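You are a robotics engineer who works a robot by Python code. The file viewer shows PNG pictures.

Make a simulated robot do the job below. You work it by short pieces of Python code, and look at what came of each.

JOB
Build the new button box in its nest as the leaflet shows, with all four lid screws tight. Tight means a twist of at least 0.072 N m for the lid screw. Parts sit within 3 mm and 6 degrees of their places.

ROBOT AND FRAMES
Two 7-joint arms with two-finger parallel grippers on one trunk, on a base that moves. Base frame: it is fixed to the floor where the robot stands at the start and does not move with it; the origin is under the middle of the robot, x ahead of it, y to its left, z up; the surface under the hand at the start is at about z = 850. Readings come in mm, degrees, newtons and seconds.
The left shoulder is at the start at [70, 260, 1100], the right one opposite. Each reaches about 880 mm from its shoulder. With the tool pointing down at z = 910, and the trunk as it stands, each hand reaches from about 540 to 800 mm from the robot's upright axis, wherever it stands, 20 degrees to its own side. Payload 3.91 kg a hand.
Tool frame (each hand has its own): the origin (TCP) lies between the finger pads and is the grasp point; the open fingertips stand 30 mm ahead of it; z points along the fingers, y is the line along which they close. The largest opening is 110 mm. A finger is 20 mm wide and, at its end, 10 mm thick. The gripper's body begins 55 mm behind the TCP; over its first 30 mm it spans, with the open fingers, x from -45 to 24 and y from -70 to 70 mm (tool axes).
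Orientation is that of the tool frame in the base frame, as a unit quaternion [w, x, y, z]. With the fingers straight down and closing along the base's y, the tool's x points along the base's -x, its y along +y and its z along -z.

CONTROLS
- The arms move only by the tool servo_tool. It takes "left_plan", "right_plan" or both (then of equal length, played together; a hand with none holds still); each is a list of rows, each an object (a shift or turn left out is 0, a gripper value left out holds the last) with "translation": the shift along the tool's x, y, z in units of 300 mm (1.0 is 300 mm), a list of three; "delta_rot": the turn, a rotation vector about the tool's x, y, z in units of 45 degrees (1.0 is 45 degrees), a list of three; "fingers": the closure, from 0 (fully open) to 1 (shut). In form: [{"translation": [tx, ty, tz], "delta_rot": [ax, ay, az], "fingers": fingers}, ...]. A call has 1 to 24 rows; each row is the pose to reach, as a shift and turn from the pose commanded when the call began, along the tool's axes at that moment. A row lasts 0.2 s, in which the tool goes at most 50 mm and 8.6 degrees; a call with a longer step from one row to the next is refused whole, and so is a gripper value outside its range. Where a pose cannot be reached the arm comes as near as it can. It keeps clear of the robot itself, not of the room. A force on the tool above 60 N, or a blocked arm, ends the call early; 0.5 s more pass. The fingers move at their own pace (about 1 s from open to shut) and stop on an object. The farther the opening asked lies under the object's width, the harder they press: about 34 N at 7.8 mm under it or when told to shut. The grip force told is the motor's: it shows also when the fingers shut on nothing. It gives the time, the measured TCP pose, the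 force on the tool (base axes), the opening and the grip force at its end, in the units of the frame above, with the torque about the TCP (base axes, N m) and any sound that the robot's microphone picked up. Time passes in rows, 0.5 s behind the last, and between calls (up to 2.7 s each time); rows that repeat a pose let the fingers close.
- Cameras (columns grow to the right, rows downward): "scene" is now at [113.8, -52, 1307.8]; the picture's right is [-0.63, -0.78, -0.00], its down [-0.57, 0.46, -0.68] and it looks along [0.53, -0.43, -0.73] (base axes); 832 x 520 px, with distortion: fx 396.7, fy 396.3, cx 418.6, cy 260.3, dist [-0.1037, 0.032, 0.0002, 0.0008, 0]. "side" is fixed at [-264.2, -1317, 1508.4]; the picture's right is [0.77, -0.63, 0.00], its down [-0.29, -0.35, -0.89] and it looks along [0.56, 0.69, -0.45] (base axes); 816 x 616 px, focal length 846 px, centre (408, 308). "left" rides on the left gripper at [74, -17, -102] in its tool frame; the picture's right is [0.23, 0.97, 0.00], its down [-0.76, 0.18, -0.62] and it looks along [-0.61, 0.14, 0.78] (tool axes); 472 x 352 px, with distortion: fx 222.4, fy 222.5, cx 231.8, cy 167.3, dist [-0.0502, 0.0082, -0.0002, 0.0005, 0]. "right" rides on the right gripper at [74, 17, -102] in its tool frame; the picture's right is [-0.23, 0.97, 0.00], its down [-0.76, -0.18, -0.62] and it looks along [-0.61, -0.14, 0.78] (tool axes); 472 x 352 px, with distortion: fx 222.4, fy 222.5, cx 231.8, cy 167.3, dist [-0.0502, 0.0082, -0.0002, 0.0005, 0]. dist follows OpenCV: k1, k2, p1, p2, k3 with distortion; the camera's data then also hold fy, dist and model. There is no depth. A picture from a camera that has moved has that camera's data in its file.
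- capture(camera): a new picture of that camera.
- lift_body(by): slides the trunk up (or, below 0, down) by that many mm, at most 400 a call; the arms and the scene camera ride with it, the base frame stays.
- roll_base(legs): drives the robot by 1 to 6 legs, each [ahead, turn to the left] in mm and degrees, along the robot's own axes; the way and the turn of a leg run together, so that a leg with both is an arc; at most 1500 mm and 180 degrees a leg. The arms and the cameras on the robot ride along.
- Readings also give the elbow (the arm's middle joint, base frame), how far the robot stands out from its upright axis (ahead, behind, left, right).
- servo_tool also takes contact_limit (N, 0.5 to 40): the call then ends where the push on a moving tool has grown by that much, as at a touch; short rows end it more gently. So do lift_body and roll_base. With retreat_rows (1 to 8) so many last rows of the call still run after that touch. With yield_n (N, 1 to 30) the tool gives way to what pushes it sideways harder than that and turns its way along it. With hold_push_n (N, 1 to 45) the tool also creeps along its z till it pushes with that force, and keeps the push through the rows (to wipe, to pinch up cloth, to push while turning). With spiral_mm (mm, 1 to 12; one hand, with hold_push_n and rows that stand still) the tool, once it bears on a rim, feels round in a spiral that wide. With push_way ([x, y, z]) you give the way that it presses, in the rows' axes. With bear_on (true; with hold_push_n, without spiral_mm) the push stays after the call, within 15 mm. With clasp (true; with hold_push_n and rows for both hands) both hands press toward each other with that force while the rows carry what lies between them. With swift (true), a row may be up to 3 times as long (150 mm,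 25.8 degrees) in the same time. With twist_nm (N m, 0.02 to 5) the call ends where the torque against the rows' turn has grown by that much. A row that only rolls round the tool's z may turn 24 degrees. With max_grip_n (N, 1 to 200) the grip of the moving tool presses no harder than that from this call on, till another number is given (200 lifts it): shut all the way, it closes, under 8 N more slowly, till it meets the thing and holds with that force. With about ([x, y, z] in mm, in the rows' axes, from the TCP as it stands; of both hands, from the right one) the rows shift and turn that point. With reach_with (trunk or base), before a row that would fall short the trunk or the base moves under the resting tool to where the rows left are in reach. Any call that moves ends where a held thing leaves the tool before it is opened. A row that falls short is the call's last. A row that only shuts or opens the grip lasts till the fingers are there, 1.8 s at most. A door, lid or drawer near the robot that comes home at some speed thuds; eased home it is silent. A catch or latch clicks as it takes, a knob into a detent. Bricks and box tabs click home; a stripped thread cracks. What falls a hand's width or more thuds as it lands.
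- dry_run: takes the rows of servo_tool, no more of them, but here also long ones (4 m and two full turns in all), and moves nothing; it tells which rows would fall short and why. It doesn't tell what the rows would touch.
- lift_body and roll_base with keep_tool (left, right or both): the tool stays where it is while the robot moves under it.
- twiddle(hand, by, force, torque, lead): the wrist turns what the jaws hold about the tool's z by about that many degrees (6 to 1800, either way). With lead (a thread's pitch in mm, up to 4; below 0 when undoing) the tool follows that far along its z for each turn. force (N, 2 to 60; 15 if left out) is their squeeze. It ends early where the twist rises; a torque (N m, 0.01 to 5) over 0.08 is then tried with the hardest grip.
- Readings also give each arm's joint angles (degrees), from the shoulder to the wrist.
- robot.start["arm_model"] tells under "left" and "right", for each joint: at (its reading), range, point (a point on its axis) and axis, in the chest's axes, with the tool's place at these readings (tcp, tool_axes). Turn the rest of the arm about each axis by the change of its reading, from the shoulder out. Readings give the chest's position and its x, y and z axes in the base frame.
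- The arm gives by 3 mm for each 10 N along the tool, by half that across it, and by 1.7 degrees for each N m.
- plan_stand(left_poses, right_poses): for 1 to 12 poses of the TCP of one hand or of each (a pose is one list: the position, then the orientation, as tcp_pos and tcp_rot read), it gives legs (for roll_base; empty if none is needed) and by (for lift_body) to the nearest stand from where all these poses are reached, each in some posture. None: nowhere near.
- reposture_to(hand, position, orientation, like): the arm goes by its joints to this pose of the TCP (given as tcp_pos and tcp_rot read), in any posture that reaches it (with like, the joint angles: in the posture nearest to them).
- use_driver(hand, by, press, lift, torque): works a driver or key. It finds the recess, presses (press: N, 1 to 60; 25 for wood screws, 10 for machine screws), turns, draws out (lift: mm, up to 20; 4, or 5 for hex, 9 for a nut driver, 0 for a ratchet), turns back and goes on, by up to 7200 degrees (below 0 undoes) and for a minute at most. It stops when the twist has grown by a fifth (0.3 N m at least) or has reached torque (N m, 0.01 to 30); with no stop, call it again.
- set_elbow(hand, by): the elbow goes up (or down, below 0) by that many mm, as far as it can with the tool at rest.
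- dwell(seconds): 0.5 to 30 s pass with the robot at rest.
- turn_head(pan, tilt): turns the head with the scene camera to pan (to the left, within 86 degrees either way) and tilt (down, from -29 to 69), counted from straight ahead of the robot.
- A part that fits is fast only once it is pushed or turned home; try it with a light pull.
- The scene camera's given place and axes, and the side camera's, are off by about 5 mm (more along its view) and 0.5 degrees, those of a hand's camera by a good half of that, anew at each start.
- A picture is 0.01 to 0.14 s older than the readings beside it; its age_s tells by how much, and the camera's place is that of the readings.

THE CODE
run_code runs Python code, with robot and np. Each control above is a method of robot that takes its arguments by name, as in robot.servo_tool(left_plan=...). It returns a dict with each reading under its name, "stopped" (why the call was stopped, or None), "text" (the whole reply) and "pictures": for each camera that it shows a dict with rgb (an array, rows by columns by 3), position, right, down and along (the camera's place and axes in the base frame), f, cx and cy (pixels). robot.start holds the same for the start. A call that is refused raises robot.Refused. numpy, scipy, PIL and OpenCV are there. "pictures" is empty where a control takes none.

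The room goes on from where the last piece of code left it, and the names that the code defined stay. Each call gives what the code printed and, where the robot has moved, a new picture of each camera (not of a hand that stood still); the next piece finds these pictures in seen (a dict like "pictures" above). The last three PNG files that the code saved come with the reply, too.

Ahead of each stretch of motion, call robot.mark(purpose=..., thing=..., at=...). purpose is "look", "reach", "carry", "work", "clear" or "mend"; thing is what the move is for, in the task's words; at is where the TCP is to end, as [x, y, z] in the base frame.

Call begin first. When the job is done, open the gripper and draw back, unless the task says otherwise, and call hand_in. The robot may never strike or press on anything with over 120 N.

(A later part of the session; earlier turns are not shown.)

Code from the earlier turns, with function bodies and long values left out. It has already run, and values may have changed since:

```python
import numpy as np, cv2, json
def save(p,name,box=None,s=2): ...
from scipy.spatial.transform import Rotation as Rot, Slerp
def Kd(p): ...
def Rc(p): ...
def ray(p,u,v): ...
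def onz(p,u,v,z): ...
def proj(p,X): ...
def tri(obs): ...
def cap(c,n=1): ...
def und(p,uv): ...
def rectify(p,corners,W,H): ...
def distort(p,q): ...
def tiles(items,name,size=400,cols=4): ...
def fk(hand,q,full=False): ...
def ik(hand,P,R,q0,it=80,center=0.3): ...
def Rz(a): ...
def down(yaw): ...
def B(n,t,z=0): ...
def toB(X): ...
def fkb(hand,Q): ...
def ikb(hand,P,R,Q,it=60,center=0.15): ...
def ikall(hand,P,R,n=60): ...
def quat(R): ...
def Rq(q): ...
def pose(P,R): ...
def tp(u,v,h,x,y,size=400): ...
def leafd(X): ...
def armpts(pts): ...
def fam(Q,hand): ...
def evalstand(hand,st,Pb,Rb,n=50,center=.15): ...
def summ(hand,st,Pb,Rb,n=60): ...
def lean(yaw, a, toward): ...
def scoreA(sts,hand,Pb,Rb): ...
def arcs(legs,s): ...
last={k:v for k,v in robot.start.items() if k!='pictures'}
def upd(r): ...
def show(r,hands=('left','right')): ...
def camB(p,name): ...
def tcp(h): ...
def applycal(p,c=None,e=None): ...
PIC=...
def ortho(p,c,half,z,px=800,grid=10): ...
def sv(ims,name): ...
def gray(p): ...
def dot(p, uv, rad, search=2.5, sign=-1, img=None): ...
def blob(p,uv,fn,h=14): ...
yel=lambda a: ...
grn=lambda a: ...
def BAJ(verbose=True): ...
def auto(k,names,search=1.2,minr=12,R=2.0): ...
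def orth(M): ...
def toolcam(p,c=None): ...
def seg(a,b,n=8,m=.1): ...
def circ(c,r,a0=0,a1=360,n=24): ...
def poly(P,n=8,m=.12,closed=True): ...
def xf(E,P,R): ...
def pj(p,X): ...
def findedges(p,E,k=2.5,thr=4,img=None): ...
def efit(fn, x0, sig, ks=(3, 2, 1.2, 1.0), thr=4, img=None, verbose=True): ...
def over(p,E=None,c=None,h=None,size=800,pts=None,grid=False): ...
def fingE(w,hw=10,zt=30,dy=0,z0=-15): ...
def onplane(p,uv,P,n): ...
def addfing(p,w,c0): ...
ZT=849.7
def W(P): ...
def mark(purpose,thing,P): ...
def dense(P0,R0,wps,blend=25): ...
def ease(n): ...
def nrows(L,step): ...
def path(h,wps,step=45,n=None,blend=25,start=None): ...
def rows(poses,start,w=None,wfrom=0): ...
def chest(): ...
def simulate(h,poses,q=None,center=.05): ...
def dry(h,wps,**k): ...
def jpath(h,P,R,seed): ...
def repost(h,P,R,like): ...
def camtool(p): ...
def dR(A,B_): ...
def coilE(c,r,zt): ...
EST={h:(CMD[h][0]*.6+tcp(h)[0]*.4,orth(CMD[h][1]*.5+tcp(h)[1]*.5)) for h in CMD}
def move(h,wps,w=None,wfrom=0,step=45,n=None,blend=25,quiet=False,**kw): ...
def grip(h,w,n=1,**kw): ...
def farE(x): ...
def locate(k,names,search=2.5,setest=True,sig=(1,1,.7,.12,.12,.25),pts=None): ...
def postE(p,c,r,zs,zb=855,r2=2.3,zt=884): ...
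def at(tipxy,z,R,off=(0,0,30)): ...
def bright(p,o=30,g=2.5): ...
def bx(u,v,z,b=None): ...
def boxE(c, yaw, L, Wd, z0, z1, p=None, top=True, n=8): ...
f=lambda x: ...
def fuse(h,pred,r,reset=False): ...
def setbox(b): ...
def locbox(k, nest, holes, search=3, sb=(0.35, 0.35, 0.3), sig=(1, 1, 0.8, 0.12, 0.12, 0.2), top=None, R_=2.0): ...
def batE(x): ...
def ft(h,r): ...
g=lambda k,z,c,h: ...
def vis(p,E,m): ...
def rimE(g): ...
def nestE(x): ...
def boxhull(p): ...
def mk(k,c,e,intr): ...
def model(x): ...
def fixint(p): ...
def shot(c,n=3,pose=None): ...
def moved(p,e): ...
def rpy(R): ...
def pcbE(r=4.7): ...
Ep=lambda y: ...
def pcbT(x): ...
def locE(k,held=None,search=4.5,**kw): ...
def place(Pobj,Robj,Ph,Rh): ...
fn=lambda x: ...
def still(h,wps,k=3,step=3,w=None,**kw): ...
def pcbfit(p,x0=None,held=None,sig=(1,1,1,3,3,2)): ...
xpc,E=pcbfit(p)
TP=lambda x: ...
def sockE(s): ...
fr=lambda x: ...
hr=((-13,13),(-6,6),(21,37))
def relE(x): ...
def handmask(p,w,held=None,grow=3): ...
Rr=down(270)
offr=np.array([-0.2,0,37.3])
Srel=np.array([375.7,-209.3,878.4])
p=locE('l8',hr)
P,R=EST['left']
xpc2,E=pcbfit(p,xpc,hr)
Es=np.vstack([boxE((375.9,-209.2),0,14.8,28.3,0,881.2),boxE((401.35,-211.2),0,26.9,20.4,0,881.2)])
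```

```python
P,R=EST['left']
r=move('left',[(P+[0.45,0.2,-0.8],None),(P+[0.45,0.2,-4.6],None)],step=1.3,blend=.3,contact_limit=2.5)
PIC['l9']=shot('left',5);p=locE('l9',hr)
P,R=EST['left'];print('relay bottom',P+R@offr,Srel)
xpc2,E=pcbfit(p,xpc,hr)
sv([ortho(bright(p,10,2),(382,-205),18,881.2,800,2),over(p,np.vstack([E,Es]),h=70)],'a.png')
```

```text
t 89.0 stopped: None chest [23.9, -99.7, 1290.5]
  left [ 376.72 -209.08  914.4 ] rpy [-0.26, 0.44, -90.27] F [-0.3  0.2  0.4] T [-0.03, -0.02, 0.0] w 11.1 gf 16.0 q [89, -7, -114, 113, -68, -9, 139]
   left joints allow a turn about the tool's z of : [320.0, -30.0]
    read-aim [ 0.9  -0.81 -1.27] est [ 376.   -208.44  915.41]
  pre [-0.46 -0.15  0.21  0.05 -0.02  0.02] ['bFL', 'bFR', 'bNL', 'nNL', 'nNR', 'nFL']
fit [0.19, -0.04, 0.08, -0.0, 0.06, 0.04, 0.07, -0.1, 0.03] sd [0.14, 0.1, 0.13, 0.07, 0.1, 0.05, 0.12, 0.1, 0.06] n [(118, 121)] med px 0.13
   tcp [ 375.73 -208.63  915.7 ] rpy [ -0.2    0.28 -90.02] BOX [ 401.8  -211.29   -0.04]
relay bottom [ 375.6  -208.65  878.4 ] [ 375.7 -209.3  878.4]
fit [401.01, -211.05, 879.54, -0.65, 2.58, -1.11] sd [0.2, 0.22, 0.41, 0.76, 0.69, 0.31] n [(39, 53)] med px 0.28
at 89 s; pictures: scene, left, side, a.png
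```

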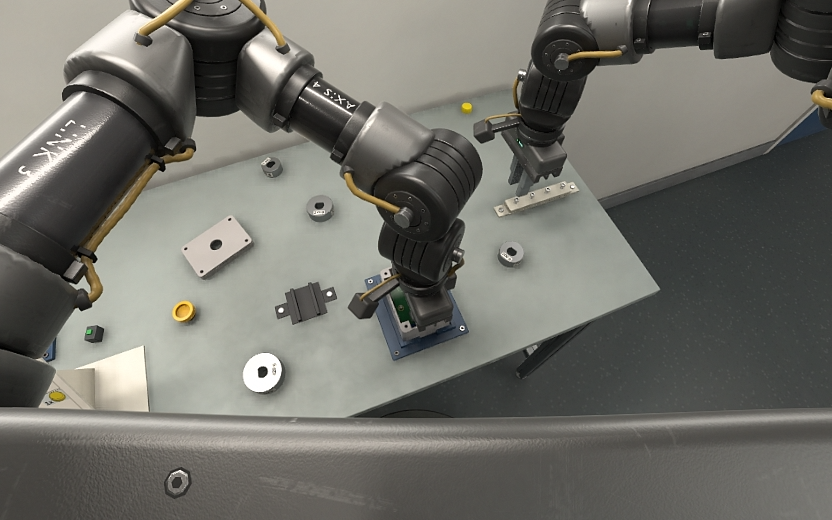

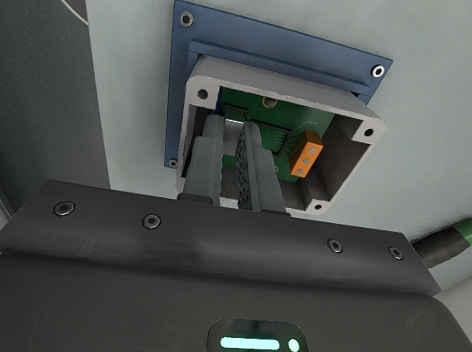

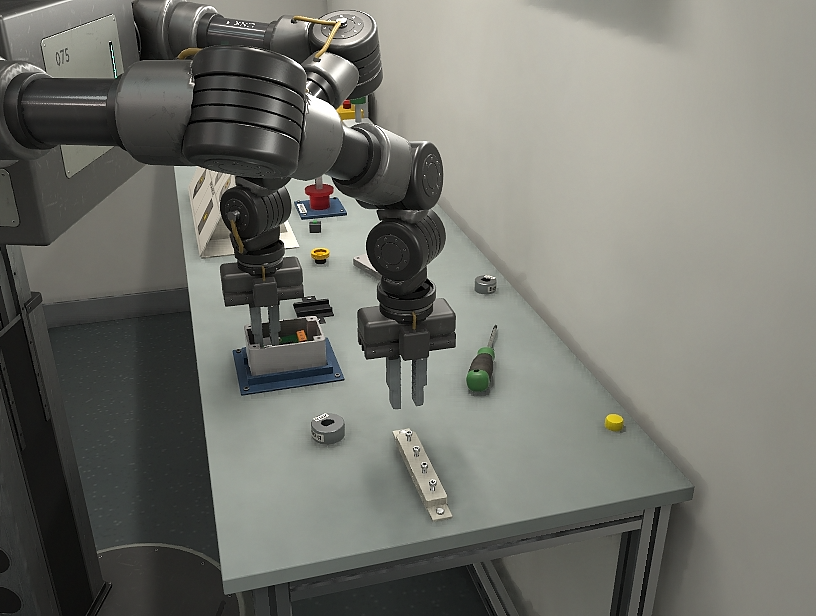

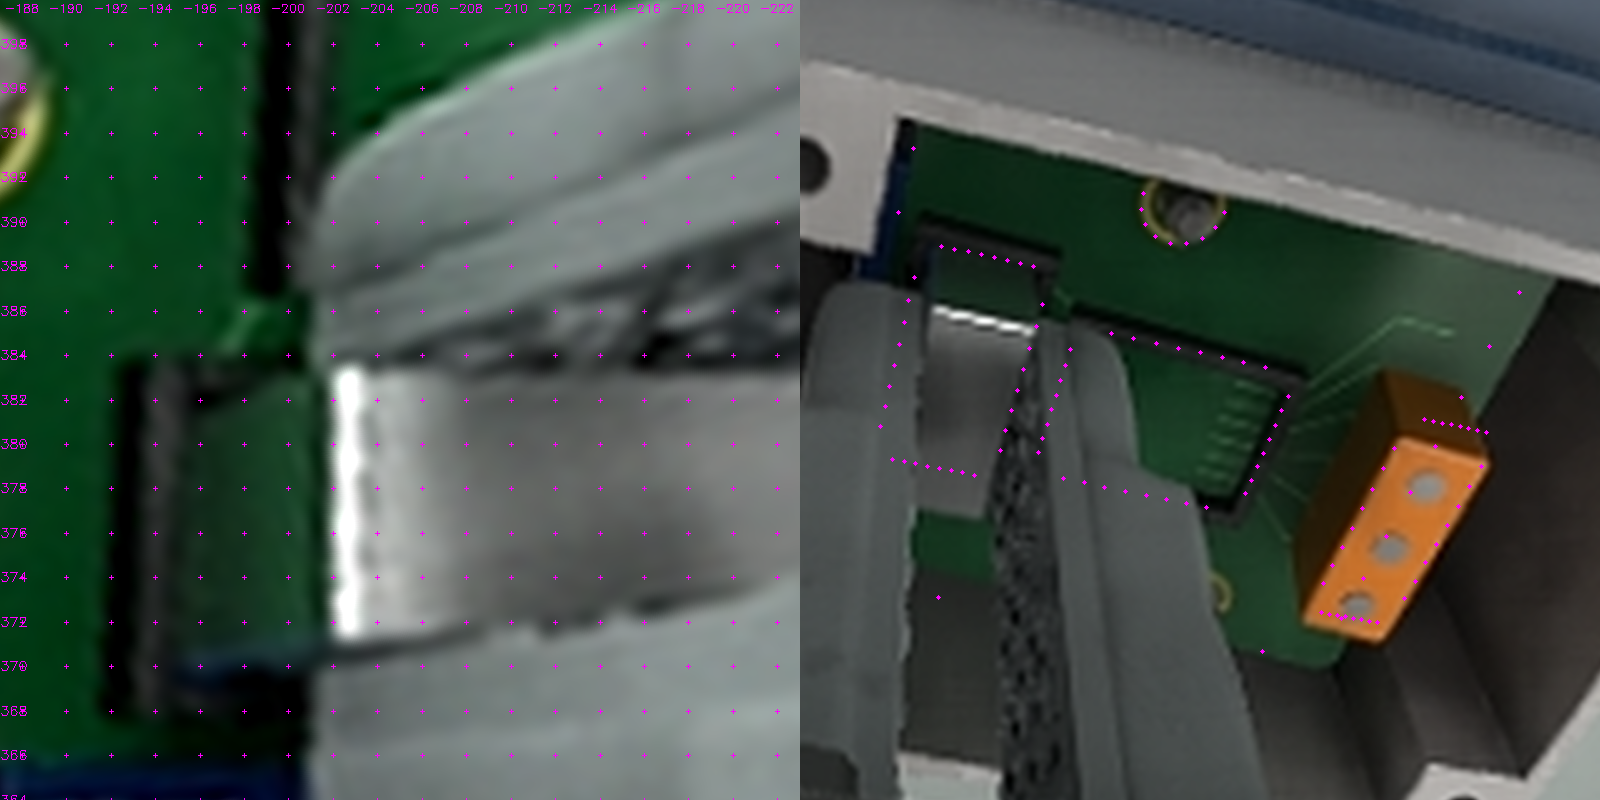

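```python
ax=np.array([20,-52,0.]);ax/=np.linalg.norm(ax)
def tilted(a):
    R=Rot.from_rotvec(np.radians(a)*ax).as_matrix();piv=np.array([401.3-0.5,-211.2,876]);c=piv+R@(np.array([401.3,-211.1,878.6])-piv);return np.r_[c,ax*a]
ims=[]
for k,a in(('l7',4),('l9',5),('l8',0)):
    p=PIC[k];x,E=pcbfit(p,tilted(a),hr,sig=(.7,.7,.5,3,3,1.5));Pp,Rp_=TP(x);P,R=p['tcp']
    C=np.array([P+R@(offr+[sx*12.6,sy*5.8,0]) for sx in(1,-1) for sy in(1,-1)])
    print(k,'relay bottom corners in board frame\n',(C-Pp)@Rp_)
    ims.append(over(bright(p,5,2),np.vstack([E,xf(np.vstack([boxE((-25.4,2),0,14.8,28.3,0,2.8),boxE((0,0),0,26.9,20.4,0,2.8)]),Pp,Rp_)]),(270,135),62))
sv(ims[:2],'a.png')
sv([over(bright(PIC[k],0,3),None,(234,112),18,530) for k in('l7','l8','l9')],'b.png')
```

```text
fit [401.44, -211.28, 878.89, 3.08, -6.61, 0.29] sd [0.12, 0.18, 0.24, 0.3, 0.44, 0.22] n [(51, 54)] med px 0.2
l7 relay bottom corners in board frame
 [[-20.23  13.95   3.34]
 [-31.76  14.06   4.64]
 [-20.33 -11.22   4.67]
 [-31.86 -11.1    5.97]]
fit [401.55, -211.19, 878.8, 3.27, -6.14, -0.08] sd [0.12, 0.17, 0.24, 0.3, 0.39, 0.19] n [(52, 54)] med px 0.19
l9 relay bottom corners in board frame
 [[-20.13  15.13   0.94]
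 [-31.66  15.15   2.22]
 [-20.04 -10.04   2.25]
 [-31.57 -10.01   3.53]]
fit [401.5, -210.94, 878.9, 1.03, -0.6, -0.03] sd [0.14, 0.18, 0.29, 0.33, 0.42, 0.22] n [(52, 54)] med px 0.22
l8 relay bottom corners in board frame
 [[-20.37  15.04   4.04]
 [-31.97  15.04   4.18]
 [-20.37 -10.16   4.41]
 [-31.97 -10.16   4.56]]
at 89 s; pictures: a.png, b.png
```

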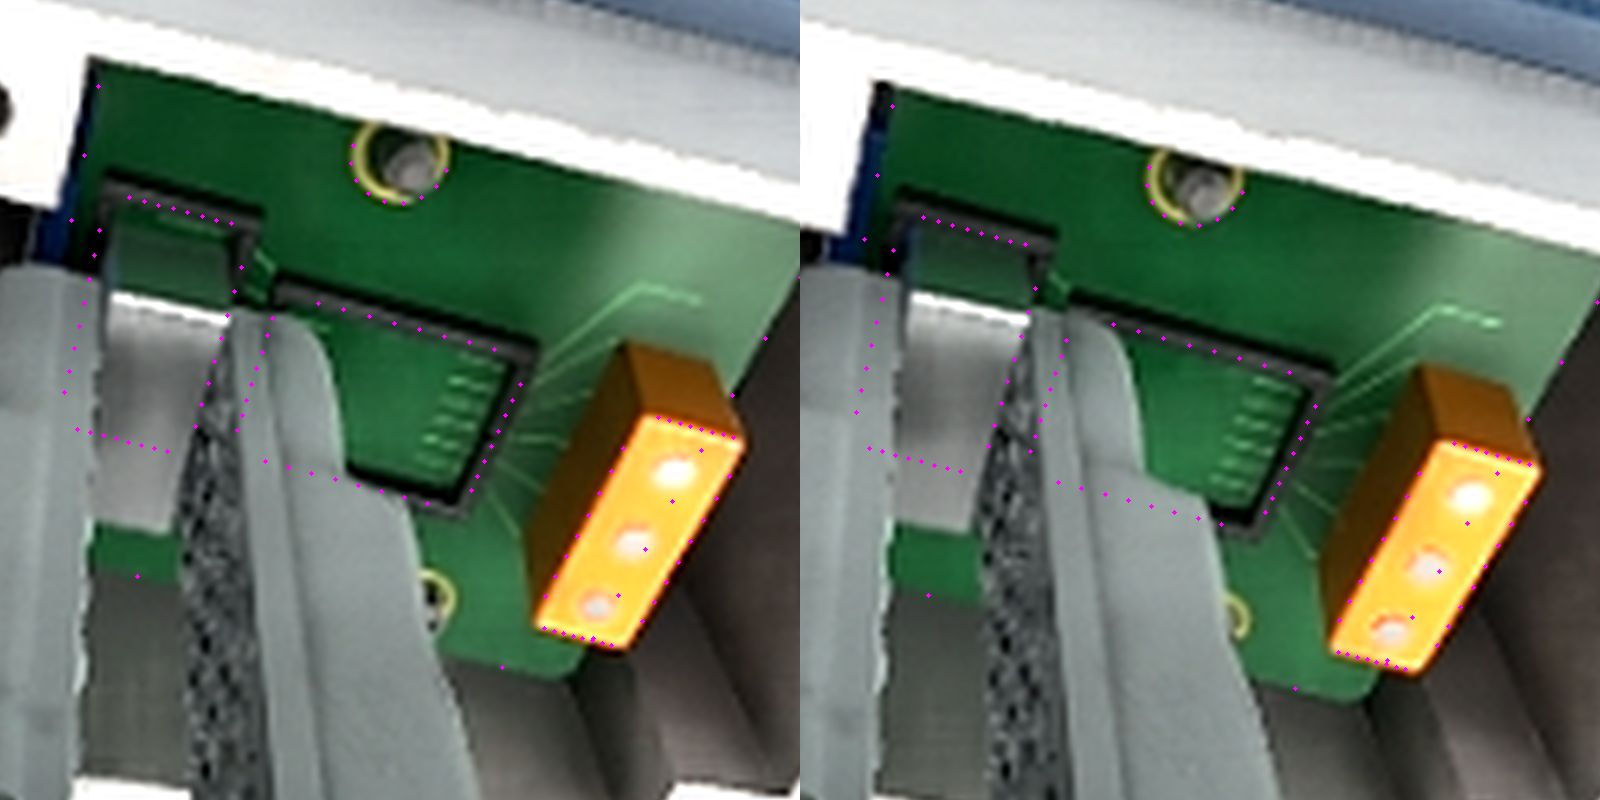

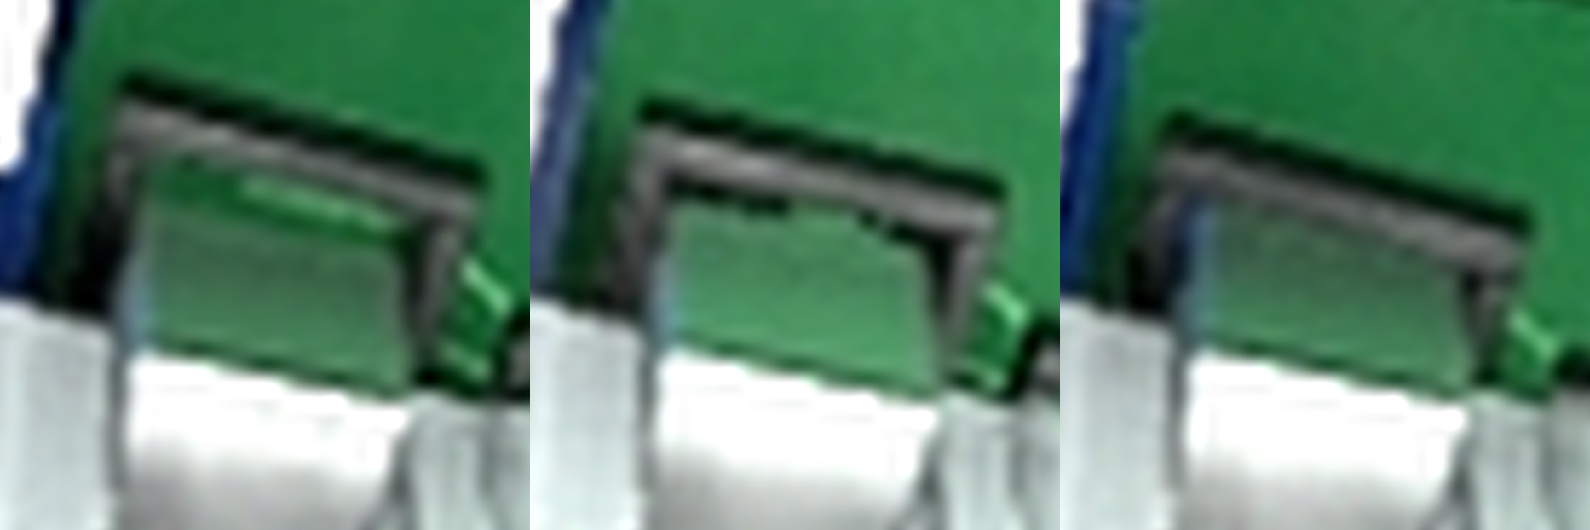

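```python
P,R=EST['left']
r=move('left',[(P+[0.2,-0.5,1.5],None)],n=2)
PIC['l10']=shot('left',3)
mark('clear','relay',P+[15,25,45])
grip('left',16)
r=move('left',[(P+[0.3,-0.5,32],None),(P+[18,-3,44],down(262))],step=16,blend=8)
PIC['l11']=shot('left',5);p=locE('l11')
xpc2,E=pcbfit(p,xpc);Pp,Rp_=TP(xpc2)
fr=lambda x:[(p,xf(boxE(x,90+x[2],25.3,11.3,0,x[3]),Pp,Rp_))]
x=efit(fr,[-25.4,2,0,15.4],[1,1,2,1],ks=(2,1))
sv([over(p,np.vstack([E,fr(x)[0][1]]),h=60),over(shot('scene'),None,(416,300),40,800)],'a.png')
```

```text
t 89.5 stopped: None chest [23.9, -99.7, 1290.5]
  left [ 375.89 -209.44  915.9 ] rpy [-0.42, 0.41, -90.27] F [0.01 0.98 0.2 ] T [0.02, -0.02, 0.0] w 11.1 gf 15.5 q [89, -7, -114, 113, -68, -9, 139]
   left joints allow a turn about the tool's z of : [320.0, -30.0]
    read-aim [-0.04 -0.31 -1.3 ] est [ 375.92 -209.19  916.94]
t 90.1 stopped: None chest [24.0, -99.8, 1290.5]
  left [ 376.16 -209.54  915.8 ] rpy [-0.35, 0.51, -90.17] F [ 0.49 -0.12 -0.3 ] T [0.0, -0.01, -0.01] w 16.2 gf 0.0 q [89, -7, -114, 113, -68, -9, 139]
   left_mean force : [0.0, 0.12, -0.01]
   right_mean force : [0.06, 0.19, -0.01]
   left joints allow a turn about the tool's z of : [320.0, -30.0]
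t 91.6 stopped: None chest [23.9, -99.9, 1290.5]
  left [ 393.12 -212.99  958.9 ] rpy [-0.27, -0.24, -98.19] F [ 0.15 -0.59 -0.1 ] T [0.02, 0.02, 0.04] w 16.2 gf 0.0 q [95, -5, -110, 115, -69, -4, 132]
   left joints allow a turn about the tool's z of : [310.0, -40.0]
    read-aim [-0.61 -1.36 -0.8 ] est [ 393.61 -211.9   959.54]
  pre [-1.12  0.33 -0.04  0.01 -0.    0.01] ['bFL', 'bFR', 'bNL', 'nNL', 'nFL']
fit [0.2, 0.61, 0.13, -0.36, -0.01, 0.06, 0.05, 0.03, -0.09] sd [0.21, 0.22, 0.1, 0.12, 0.1, 0.07, 0.13, 0.13, 0.08] n [(123, 123)] med px 0.14
   tcp [ 392.69 -210.97  959.63] rpy [  0.01  -0.39 -97.97] BOX [ 401.85 -211.26   -0.13]
fit [402.07, -211.19, 878.34, 0.68, 0.87, -0.33] sd [0.08, 0.15, 0.29, 0.41, 0.46, 0.2] n [(56, 63)] med px 0.14
fit [-25.81, 2.36, 0.74, 17.32] sd [0.11, 0.55, 0.71, 1.47] n [(23, 32)] med px 0.1
at 92 s; pictures: scene, left, side, a.png
```

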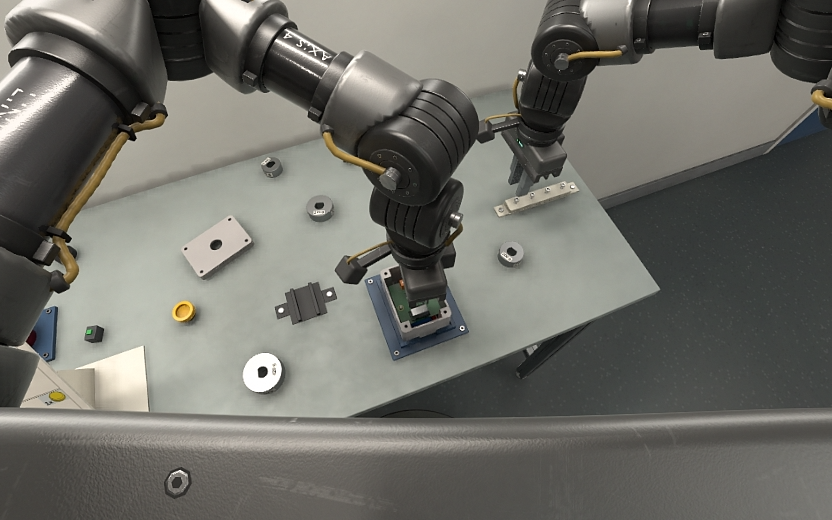

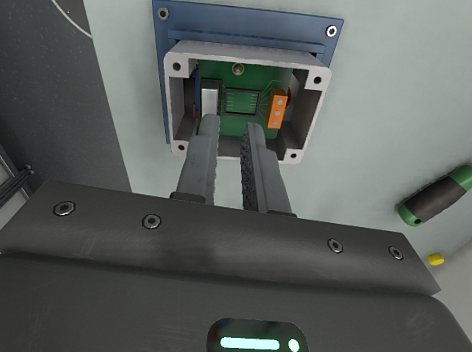

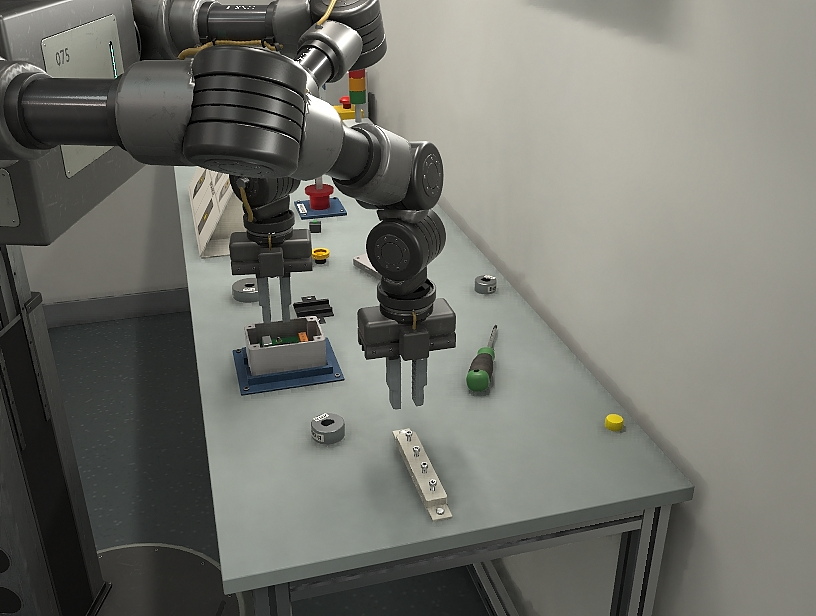

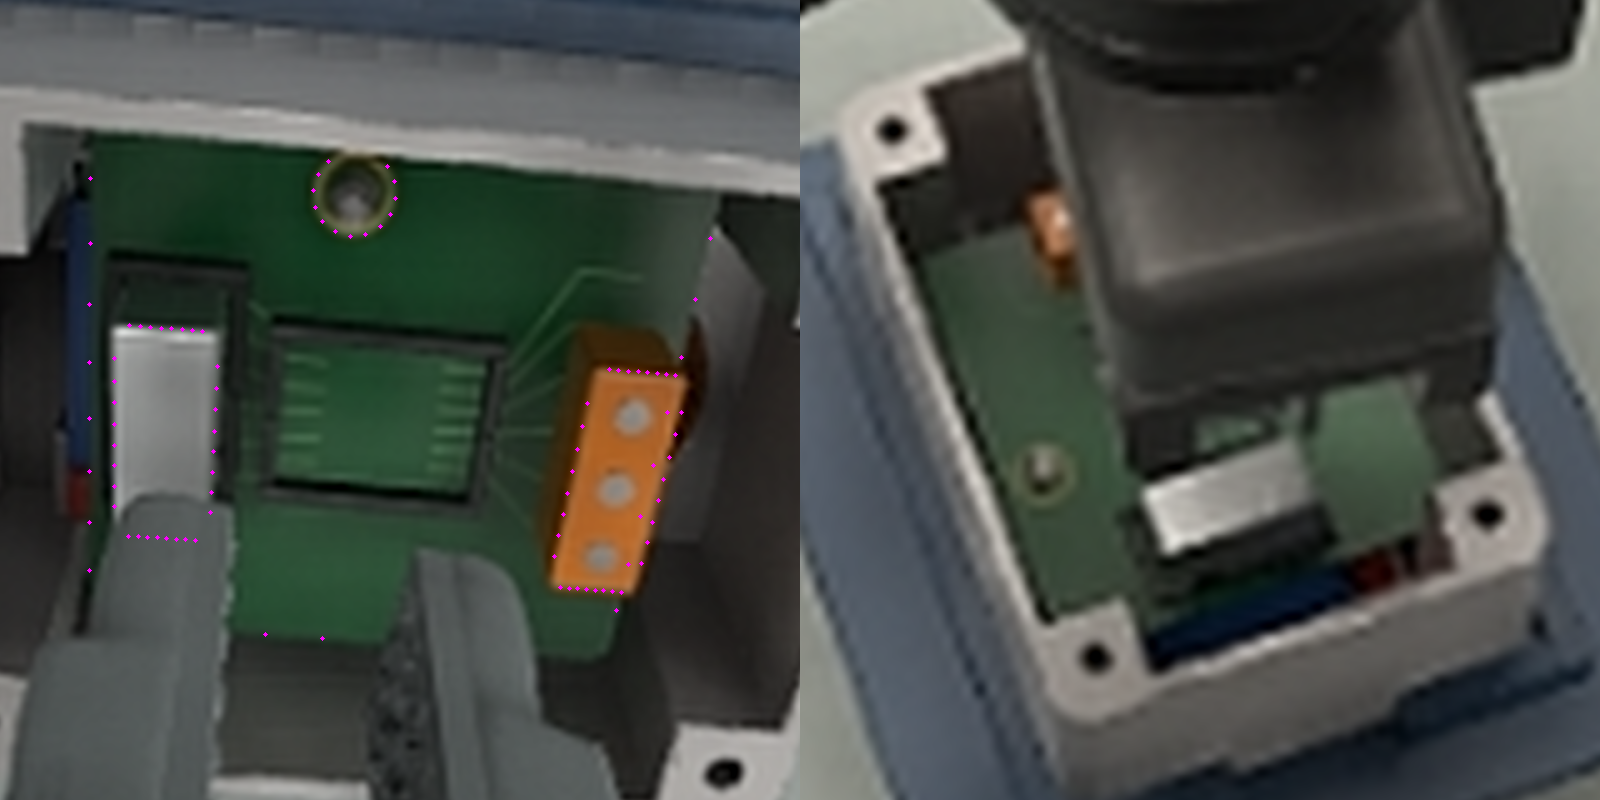

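```python
Dp,S2p,L1p=PIC['D'],PIC['S2'],PIC['L1']
print('leaf top R',tri([(L1p,605.3,199.8),(Dp,268.8,116.8)]),'top L',tri([(L1p,365.3,91.8),(Dp,242.8,71.3)]),'bot R',tri([(L1p,471.3,425.8),(Dp,201.3,256.3)]))
print('spindle plate',onz(Dp,346,214,853),onz(Dp,301,218,853),onz(Dp,294,202,853),onz(Dp,338,198,853))
c=(onz(Dp,346,214,853)+onz(Dp,294,202,853))/2;print('pin top',onplane(Dp,(317.5,155),c,np.array([0,1.,0])))
fs=lambda x:[(PIC['S0'],boxE(x,x[2],x[3],x[4],ZT,x[5],[1,2])),(S2p,boxE(x,x[2],x[3],x[4],ZT,x[5],[1,2])),(PIC['l1'],boxE(x,x[2],x[3],x[4],ZT,x[5],[1,2]))]
xs=efit(fs,[538,312,-11,24,17.5,867],[3,3,5,1,1,2],ks=(2,1.2,1))
sv([over(p,E,size=500) for p,E in fs(xs)],'a.png')
wp=[((560,60,965),down(200)),((560,250,945),down(180+xs[2])),((xs[0]+3,xs[1],925),None),((xs[0],xs[1],887),None)]
dry('left',wp,blend=60)
```

```text
leaf top R (array([ 454.7 ,  234.14, 1111.01]), array([0.44, 0.44])) top L (array([ 452.25,  657.48, 1110.44]), array([0.43, 0.43])) bot R (array([303.89, 232.75, 851.74]), array([1.26, 1.26]))
spindle plate [620.19 376.55 853.  ] [522.85 380.02 853.  ] [524.21 482.98 853.  ] [624.21 481.21 853.  ]
pin top [573.89 429.77 972.49]
fit [539.47, 310.66, -11.44, 23.59, 17.8, 867.25] sd [0.13, 0.13, 0.69, 0.18, 0.18, 0.17] n [(48, 48), (46, 48), (45, 48)] med px 0.11
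left sim(ok,margin,leaf,j7) [(True, 16, 266, 127), (True, 18, 247, 107), (True, 16, 222, 82), (True, 16, 201, 53), (True, 16, 185, 22), (True, 14, 125, -8), (True, 12, 103, -41), (True, 19, 90, -54)] (True, 23, 88, -55) allok True minleaf 88 [  80.   86. -112.  114.  -61.  -13.  -55.]
16 every row is in reach
at 92 s; pictures: scene, side, a.png
```

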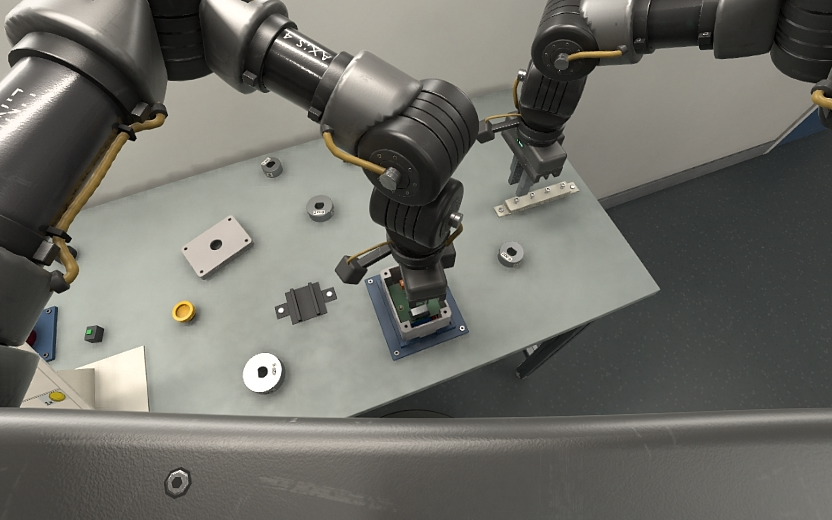

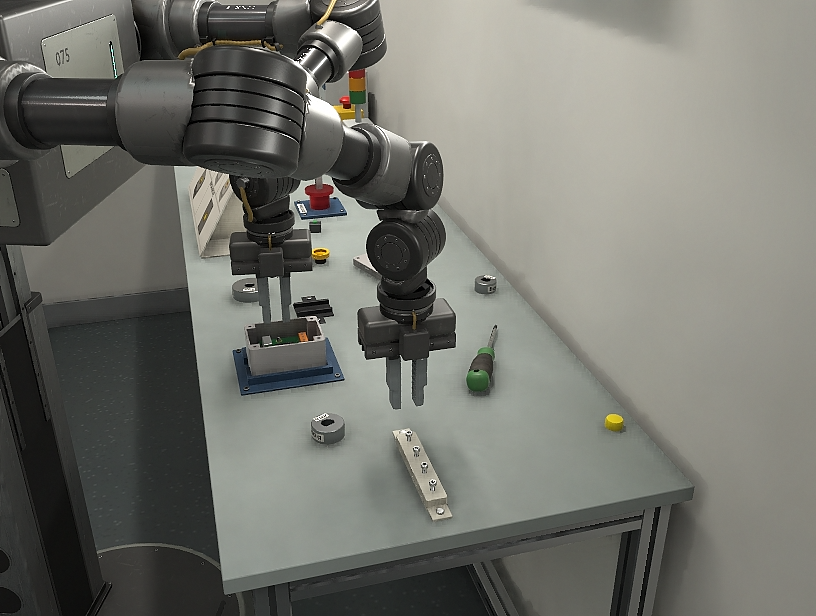

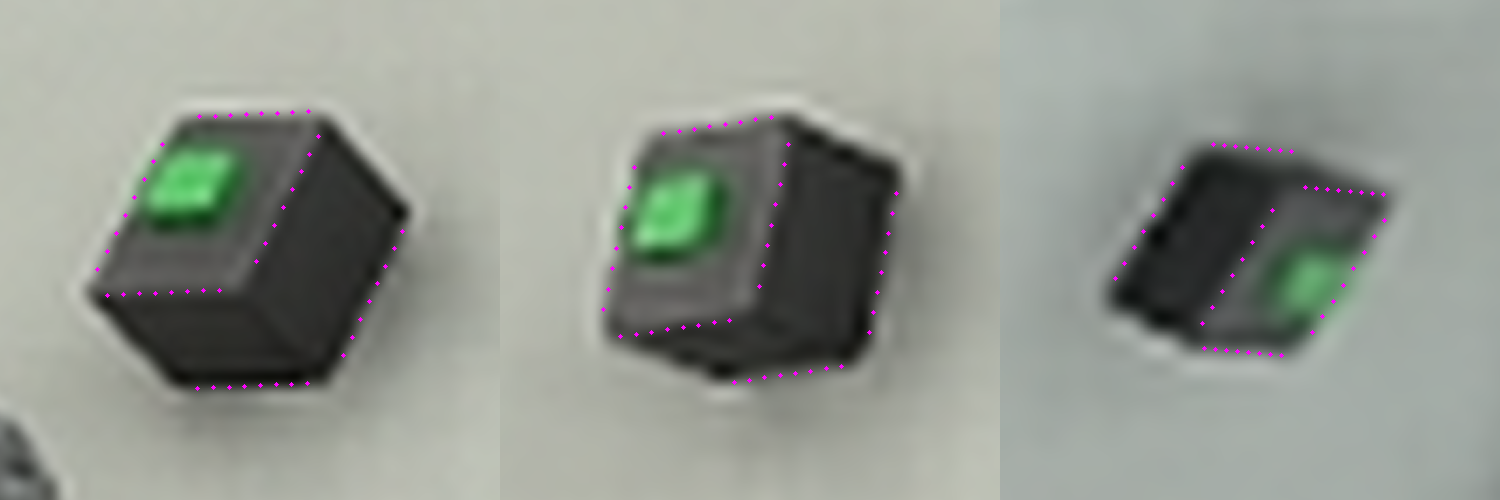

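```python
def leafd(X):
    a=np.array([303.,850]);b=np.array([454.5,1111]);d=b-a
    s=np.clip(((X[...,0]-a[0])*d[0]+(X[...,2]-a[1])*d[1])/(d@d),0,1);t=np.clip(X[...,1],233,658)
    return np.sqrt((X[...,0]-a[0]-s*d[0])**2+(X[...,2]-a[1]-s*d[1])**2+(X[...,1]-t)**2)
wp=[((560,60,965),down(200)),((562,250,945),down(180+xs[2])),((xs[0]+4,xs[1],918),None)]
mark('reach','switch block',(xs[0],xs[1],887))
move('left',wp,w=30,blend=60)
PIC['l12']=p=shot('left',5)
o,Rs=chest();_,_,pts,axs=fk('left',last['left_joint angles'],True);print(pts@Rs.T+o,leafd(pts@Rs.T+o),axs[4:6]@Rs.T)
fs=lambda x:[(p,np.vstack([boxE(x,x[2],x[3],x[4],ZT,x[5],[0])]))]
xs=efit(fs,xs,[3,3,5,1,1,1],ks=(4,3,2,1.2,1))
xg_=efit(lambda x:[(p,boxE(x,xs[2],x[2],x[3],0,xs[5]+3))],[xs[0],xs[1],8,8],[3,3,2,2],ks=(3,2,1),img=grn)
simulate('left',[(np.array([xs[0],xs[1],z]),down(180+xs[2])) for z in(905,895,887)])
sv([over(*fs(xs)[0],h=25),over(shot('side',5),None,(275,335),25,800,pts=[Pp+Rp_@np.array([-25.6+a,2+b,16]) for a in(-5.7,5.7) for b in(-12.6,12.6)])],'a.png')
```

```text
t 95.3 stopped: None chest [25.6, -98.1, 1292.7]
  left [545.91 308.92 919.6 ] rpy [-0.4, 0.12, 168.38] F [ 0.22  0.75 -0.1 ] T [-0.01, 0.01, 0.03] w 30.3 gf 0.2 q [100, 86, -126, 116, -66, -11, -53]
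   left joints allow a turn about the tool's z of : [120.0, -220.0]
    read-aim [ 2.44 -1.74  1.6 ] est [543.96 310.31 918.32]
[[ 195.46   70.27 1292.68]
 [ 221.58  137.79 1292.68]
 [ 269.37  240.82 1293.99]
 [ 406.17  469.43 1283.55]
 [ 556.67  318.6  1186.43]
 [ 545.91  309.5  1110.12]
 [ 545.98  309.76 1055.12]] [355.8  310.36 260.3  179.19 127.    91.41 107.17] [[-0.74 -0.65  0.18]
 [-0.66  0.75  0.  ]]
fit [539.28, 312.33, -11.52, 22.83, 17.59, 868.18] sd [0.14, 0.06, 0.55, 0.17, 0.13, 0.32] n [(39, 40)] med px 0.1
fit [539.44, 312.1, 8.96, 7.7] sd [0.07, 0.06, 0.13, 0.11] n [(32, 32)] med px 0.05
left sim(ok,margin,leaf,j7) [(True, 21, 86, -54), (True, 23, 88, -55), (True, 24, 89, -55)] (True, 24, 89, -55) allok True minleaf 86 [  83.   85. -116.  114.  -60.  -13.  -55.]
at 95 s; pictures: scene, left, side, a.png
```

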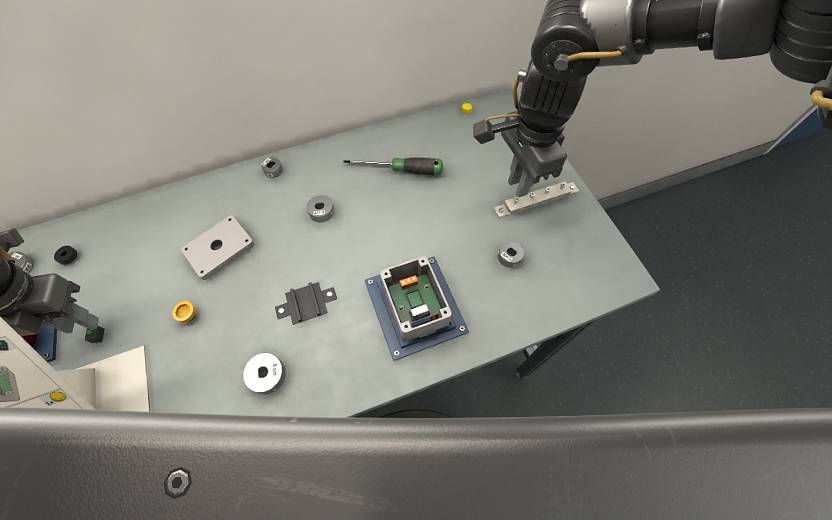

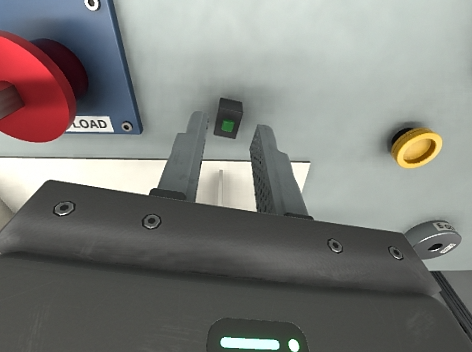

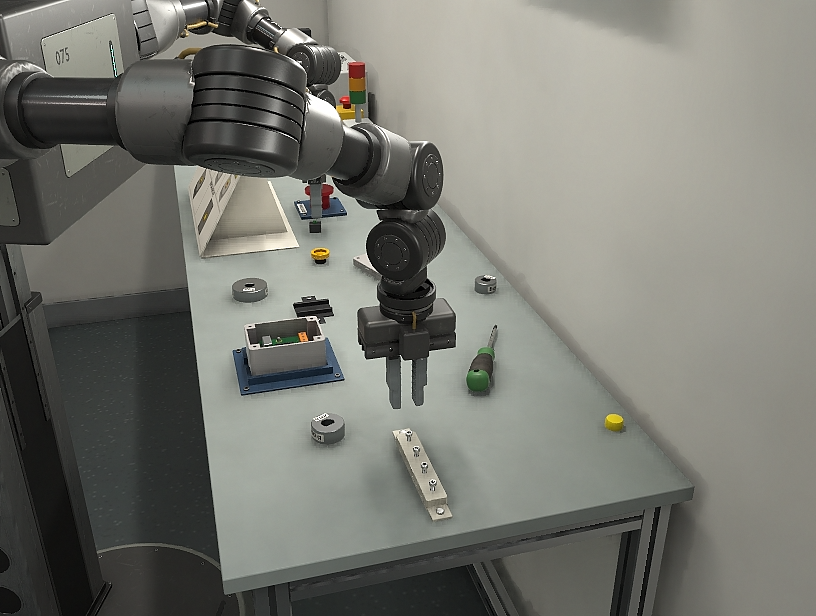

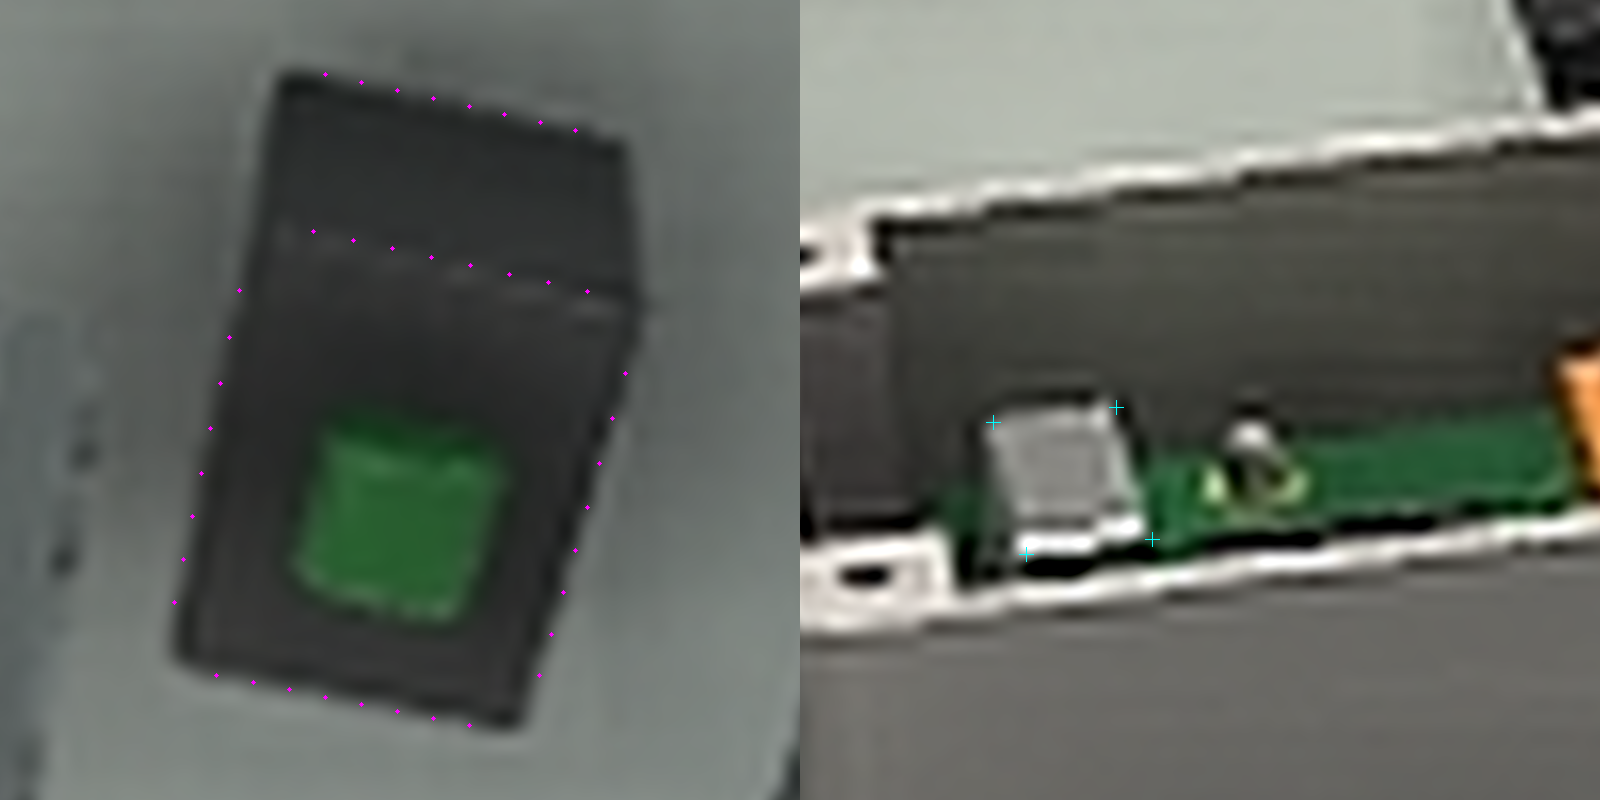

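```python
G=np.array([xs[0],xs[1],888.0])
r=move('left',[(G+[0,0,15],down(180+xs[2])),(G,None)],step=10,blend=6)
PIC['l13']=p=shot('left',5)
xs2=efit(lambda x:[(p,boxE(x,x[2],x[3],x[4],ZT,x[5],[0]))],xs,[3,3,5,1,1,1],ks=(2,1.2,1))
zsw=EST['left'][0][2]-ZT
grip('left',0,max_grip_n=16)
Ssw=np.array([402.0,-211.2,878.5]);H=Ssw+[0,0,916-878.5+zsw]
mark('carry','switch block',H)
move('left',[(G+[6,0,40],None),((562,240,948),None),((530,30,968),down(176)),(H+[8,14,14],down(180)),(H,None)],blend=50)
PIC['l14']=shot('left',5);hs=((-12,12),(-9,9),(17,39));p=locE('l14',hs,search=6)
xpc2,E=pcbfit(p,xpc2,hs)
tc=toolcam(p)
def swE(x): return np.vstack([seg([x[0]+x[2]/2,-7,x[1]],[x[0]+x[2]/2,7,x[1]]),seg([x[0]-x[2]/2,-5,x[1]-18.2],[x[0]-x[2]/2,7,x[1]-18.2])])
xsh=efit(lambda x:[(tc,swE(x))],[0,zsw,23],[2,.1,1],ks=(2,1))
sv([over(p,np.vstack([p['E'],E]),size=800),over(tc,swE(xsh),h=32)],'a.png')
```

```text
t 96.7 stopped: None chest [25.7, -97.8, 1292.7]
  left [541.32 311.72 889.1 ] rpy [-0.4, 0.12, 168.38] F [-0.19  0.68 -0.5 ] T [-0.02, -0.04, -0.02] w 30.3 gf 0.1 q [95, 84, -128, 114, -60, -12, -55]
   left joints allow a turn about the tool's z of : [110.0, -220.0]
    read-aim [ 2.04 -0.61  1.1 ] est [539.69 312.21 888.22]
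fit [539.07, 311.94, -12.02, 23.05, 17.63, 867.35] sd [0.13, 0.06, 0.53, 0.17, 0.14, 0.25] n [(38, 40)] med px 0.11
t 98.3 stopped: None chest [25.6, -97.9, 1292.7]
  left [540.31 310.52 889.8 ] rpy [-0.36, 0.01, 168.38] F [-0.37 -0.16 -0.2 ] T [0.0, 0.0, 0.01] w 16.7 gf 16.3 q [95, 84, -128, 114, -60, -12, -54]
   left_mean force : [-0.25, 0.04, 0.28]
   right_mean force : [0.04, 0.09, 0.06]
   left joints allow a turn about the tool's z of : [110.0, -220.0]
t 101.8 stopped: None chest [25.6, -98.1, 1292.9]
  left [ 402.82 -214.24  954.2 ] rpy [-0.2, -0.16, 179.75] F [-0.16 -0.39  0.7 ] T [-0.03, 0.01, 0.0] w 16.7 gf 16.1 q [93, -4, -109, 113, -71, -5, 47]
   left joints allow a turn about the tool's z of : [220.0, -120.0]
    read-aim [ 0.82 -3.04 -0.32] est [ 402.16 -211.81  954.46]
  pre [-0.28 -1.83  0.49  0.05  0.01 -0.03] ['bFL', 'bFR', 'nNL', 'nFR']
fit [0.8, 0.72, 0.52, 0.01, 0.02, -0.5, 0.23, 0.64, -0.45] sd [0.21, 0.24, 0.13, 0.11, 0.1, 0.09, 0.16, 0.17, 0.1] n [(98, 102)] med px 0.15
   tcp [ 402.68 -212.93  955.47] rpy [ -0.09  -0.07 179.42] BOX [ 402.08 -210.61   -0.58]
fit [402.32, -210.47, 877.66, 0.34, -0.97, -0.68] sd [0.11, 0.06, 0.29, 0.26, 0.3, 0.12] n [(83, 85)] med px 0.23
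fit [0.15, 38.52, 23.02] sd [0.5, 0.1, 0.97] n [(8, 16)] med px 0.18
at 102 s; pictures: scene, left, side, a.png
```

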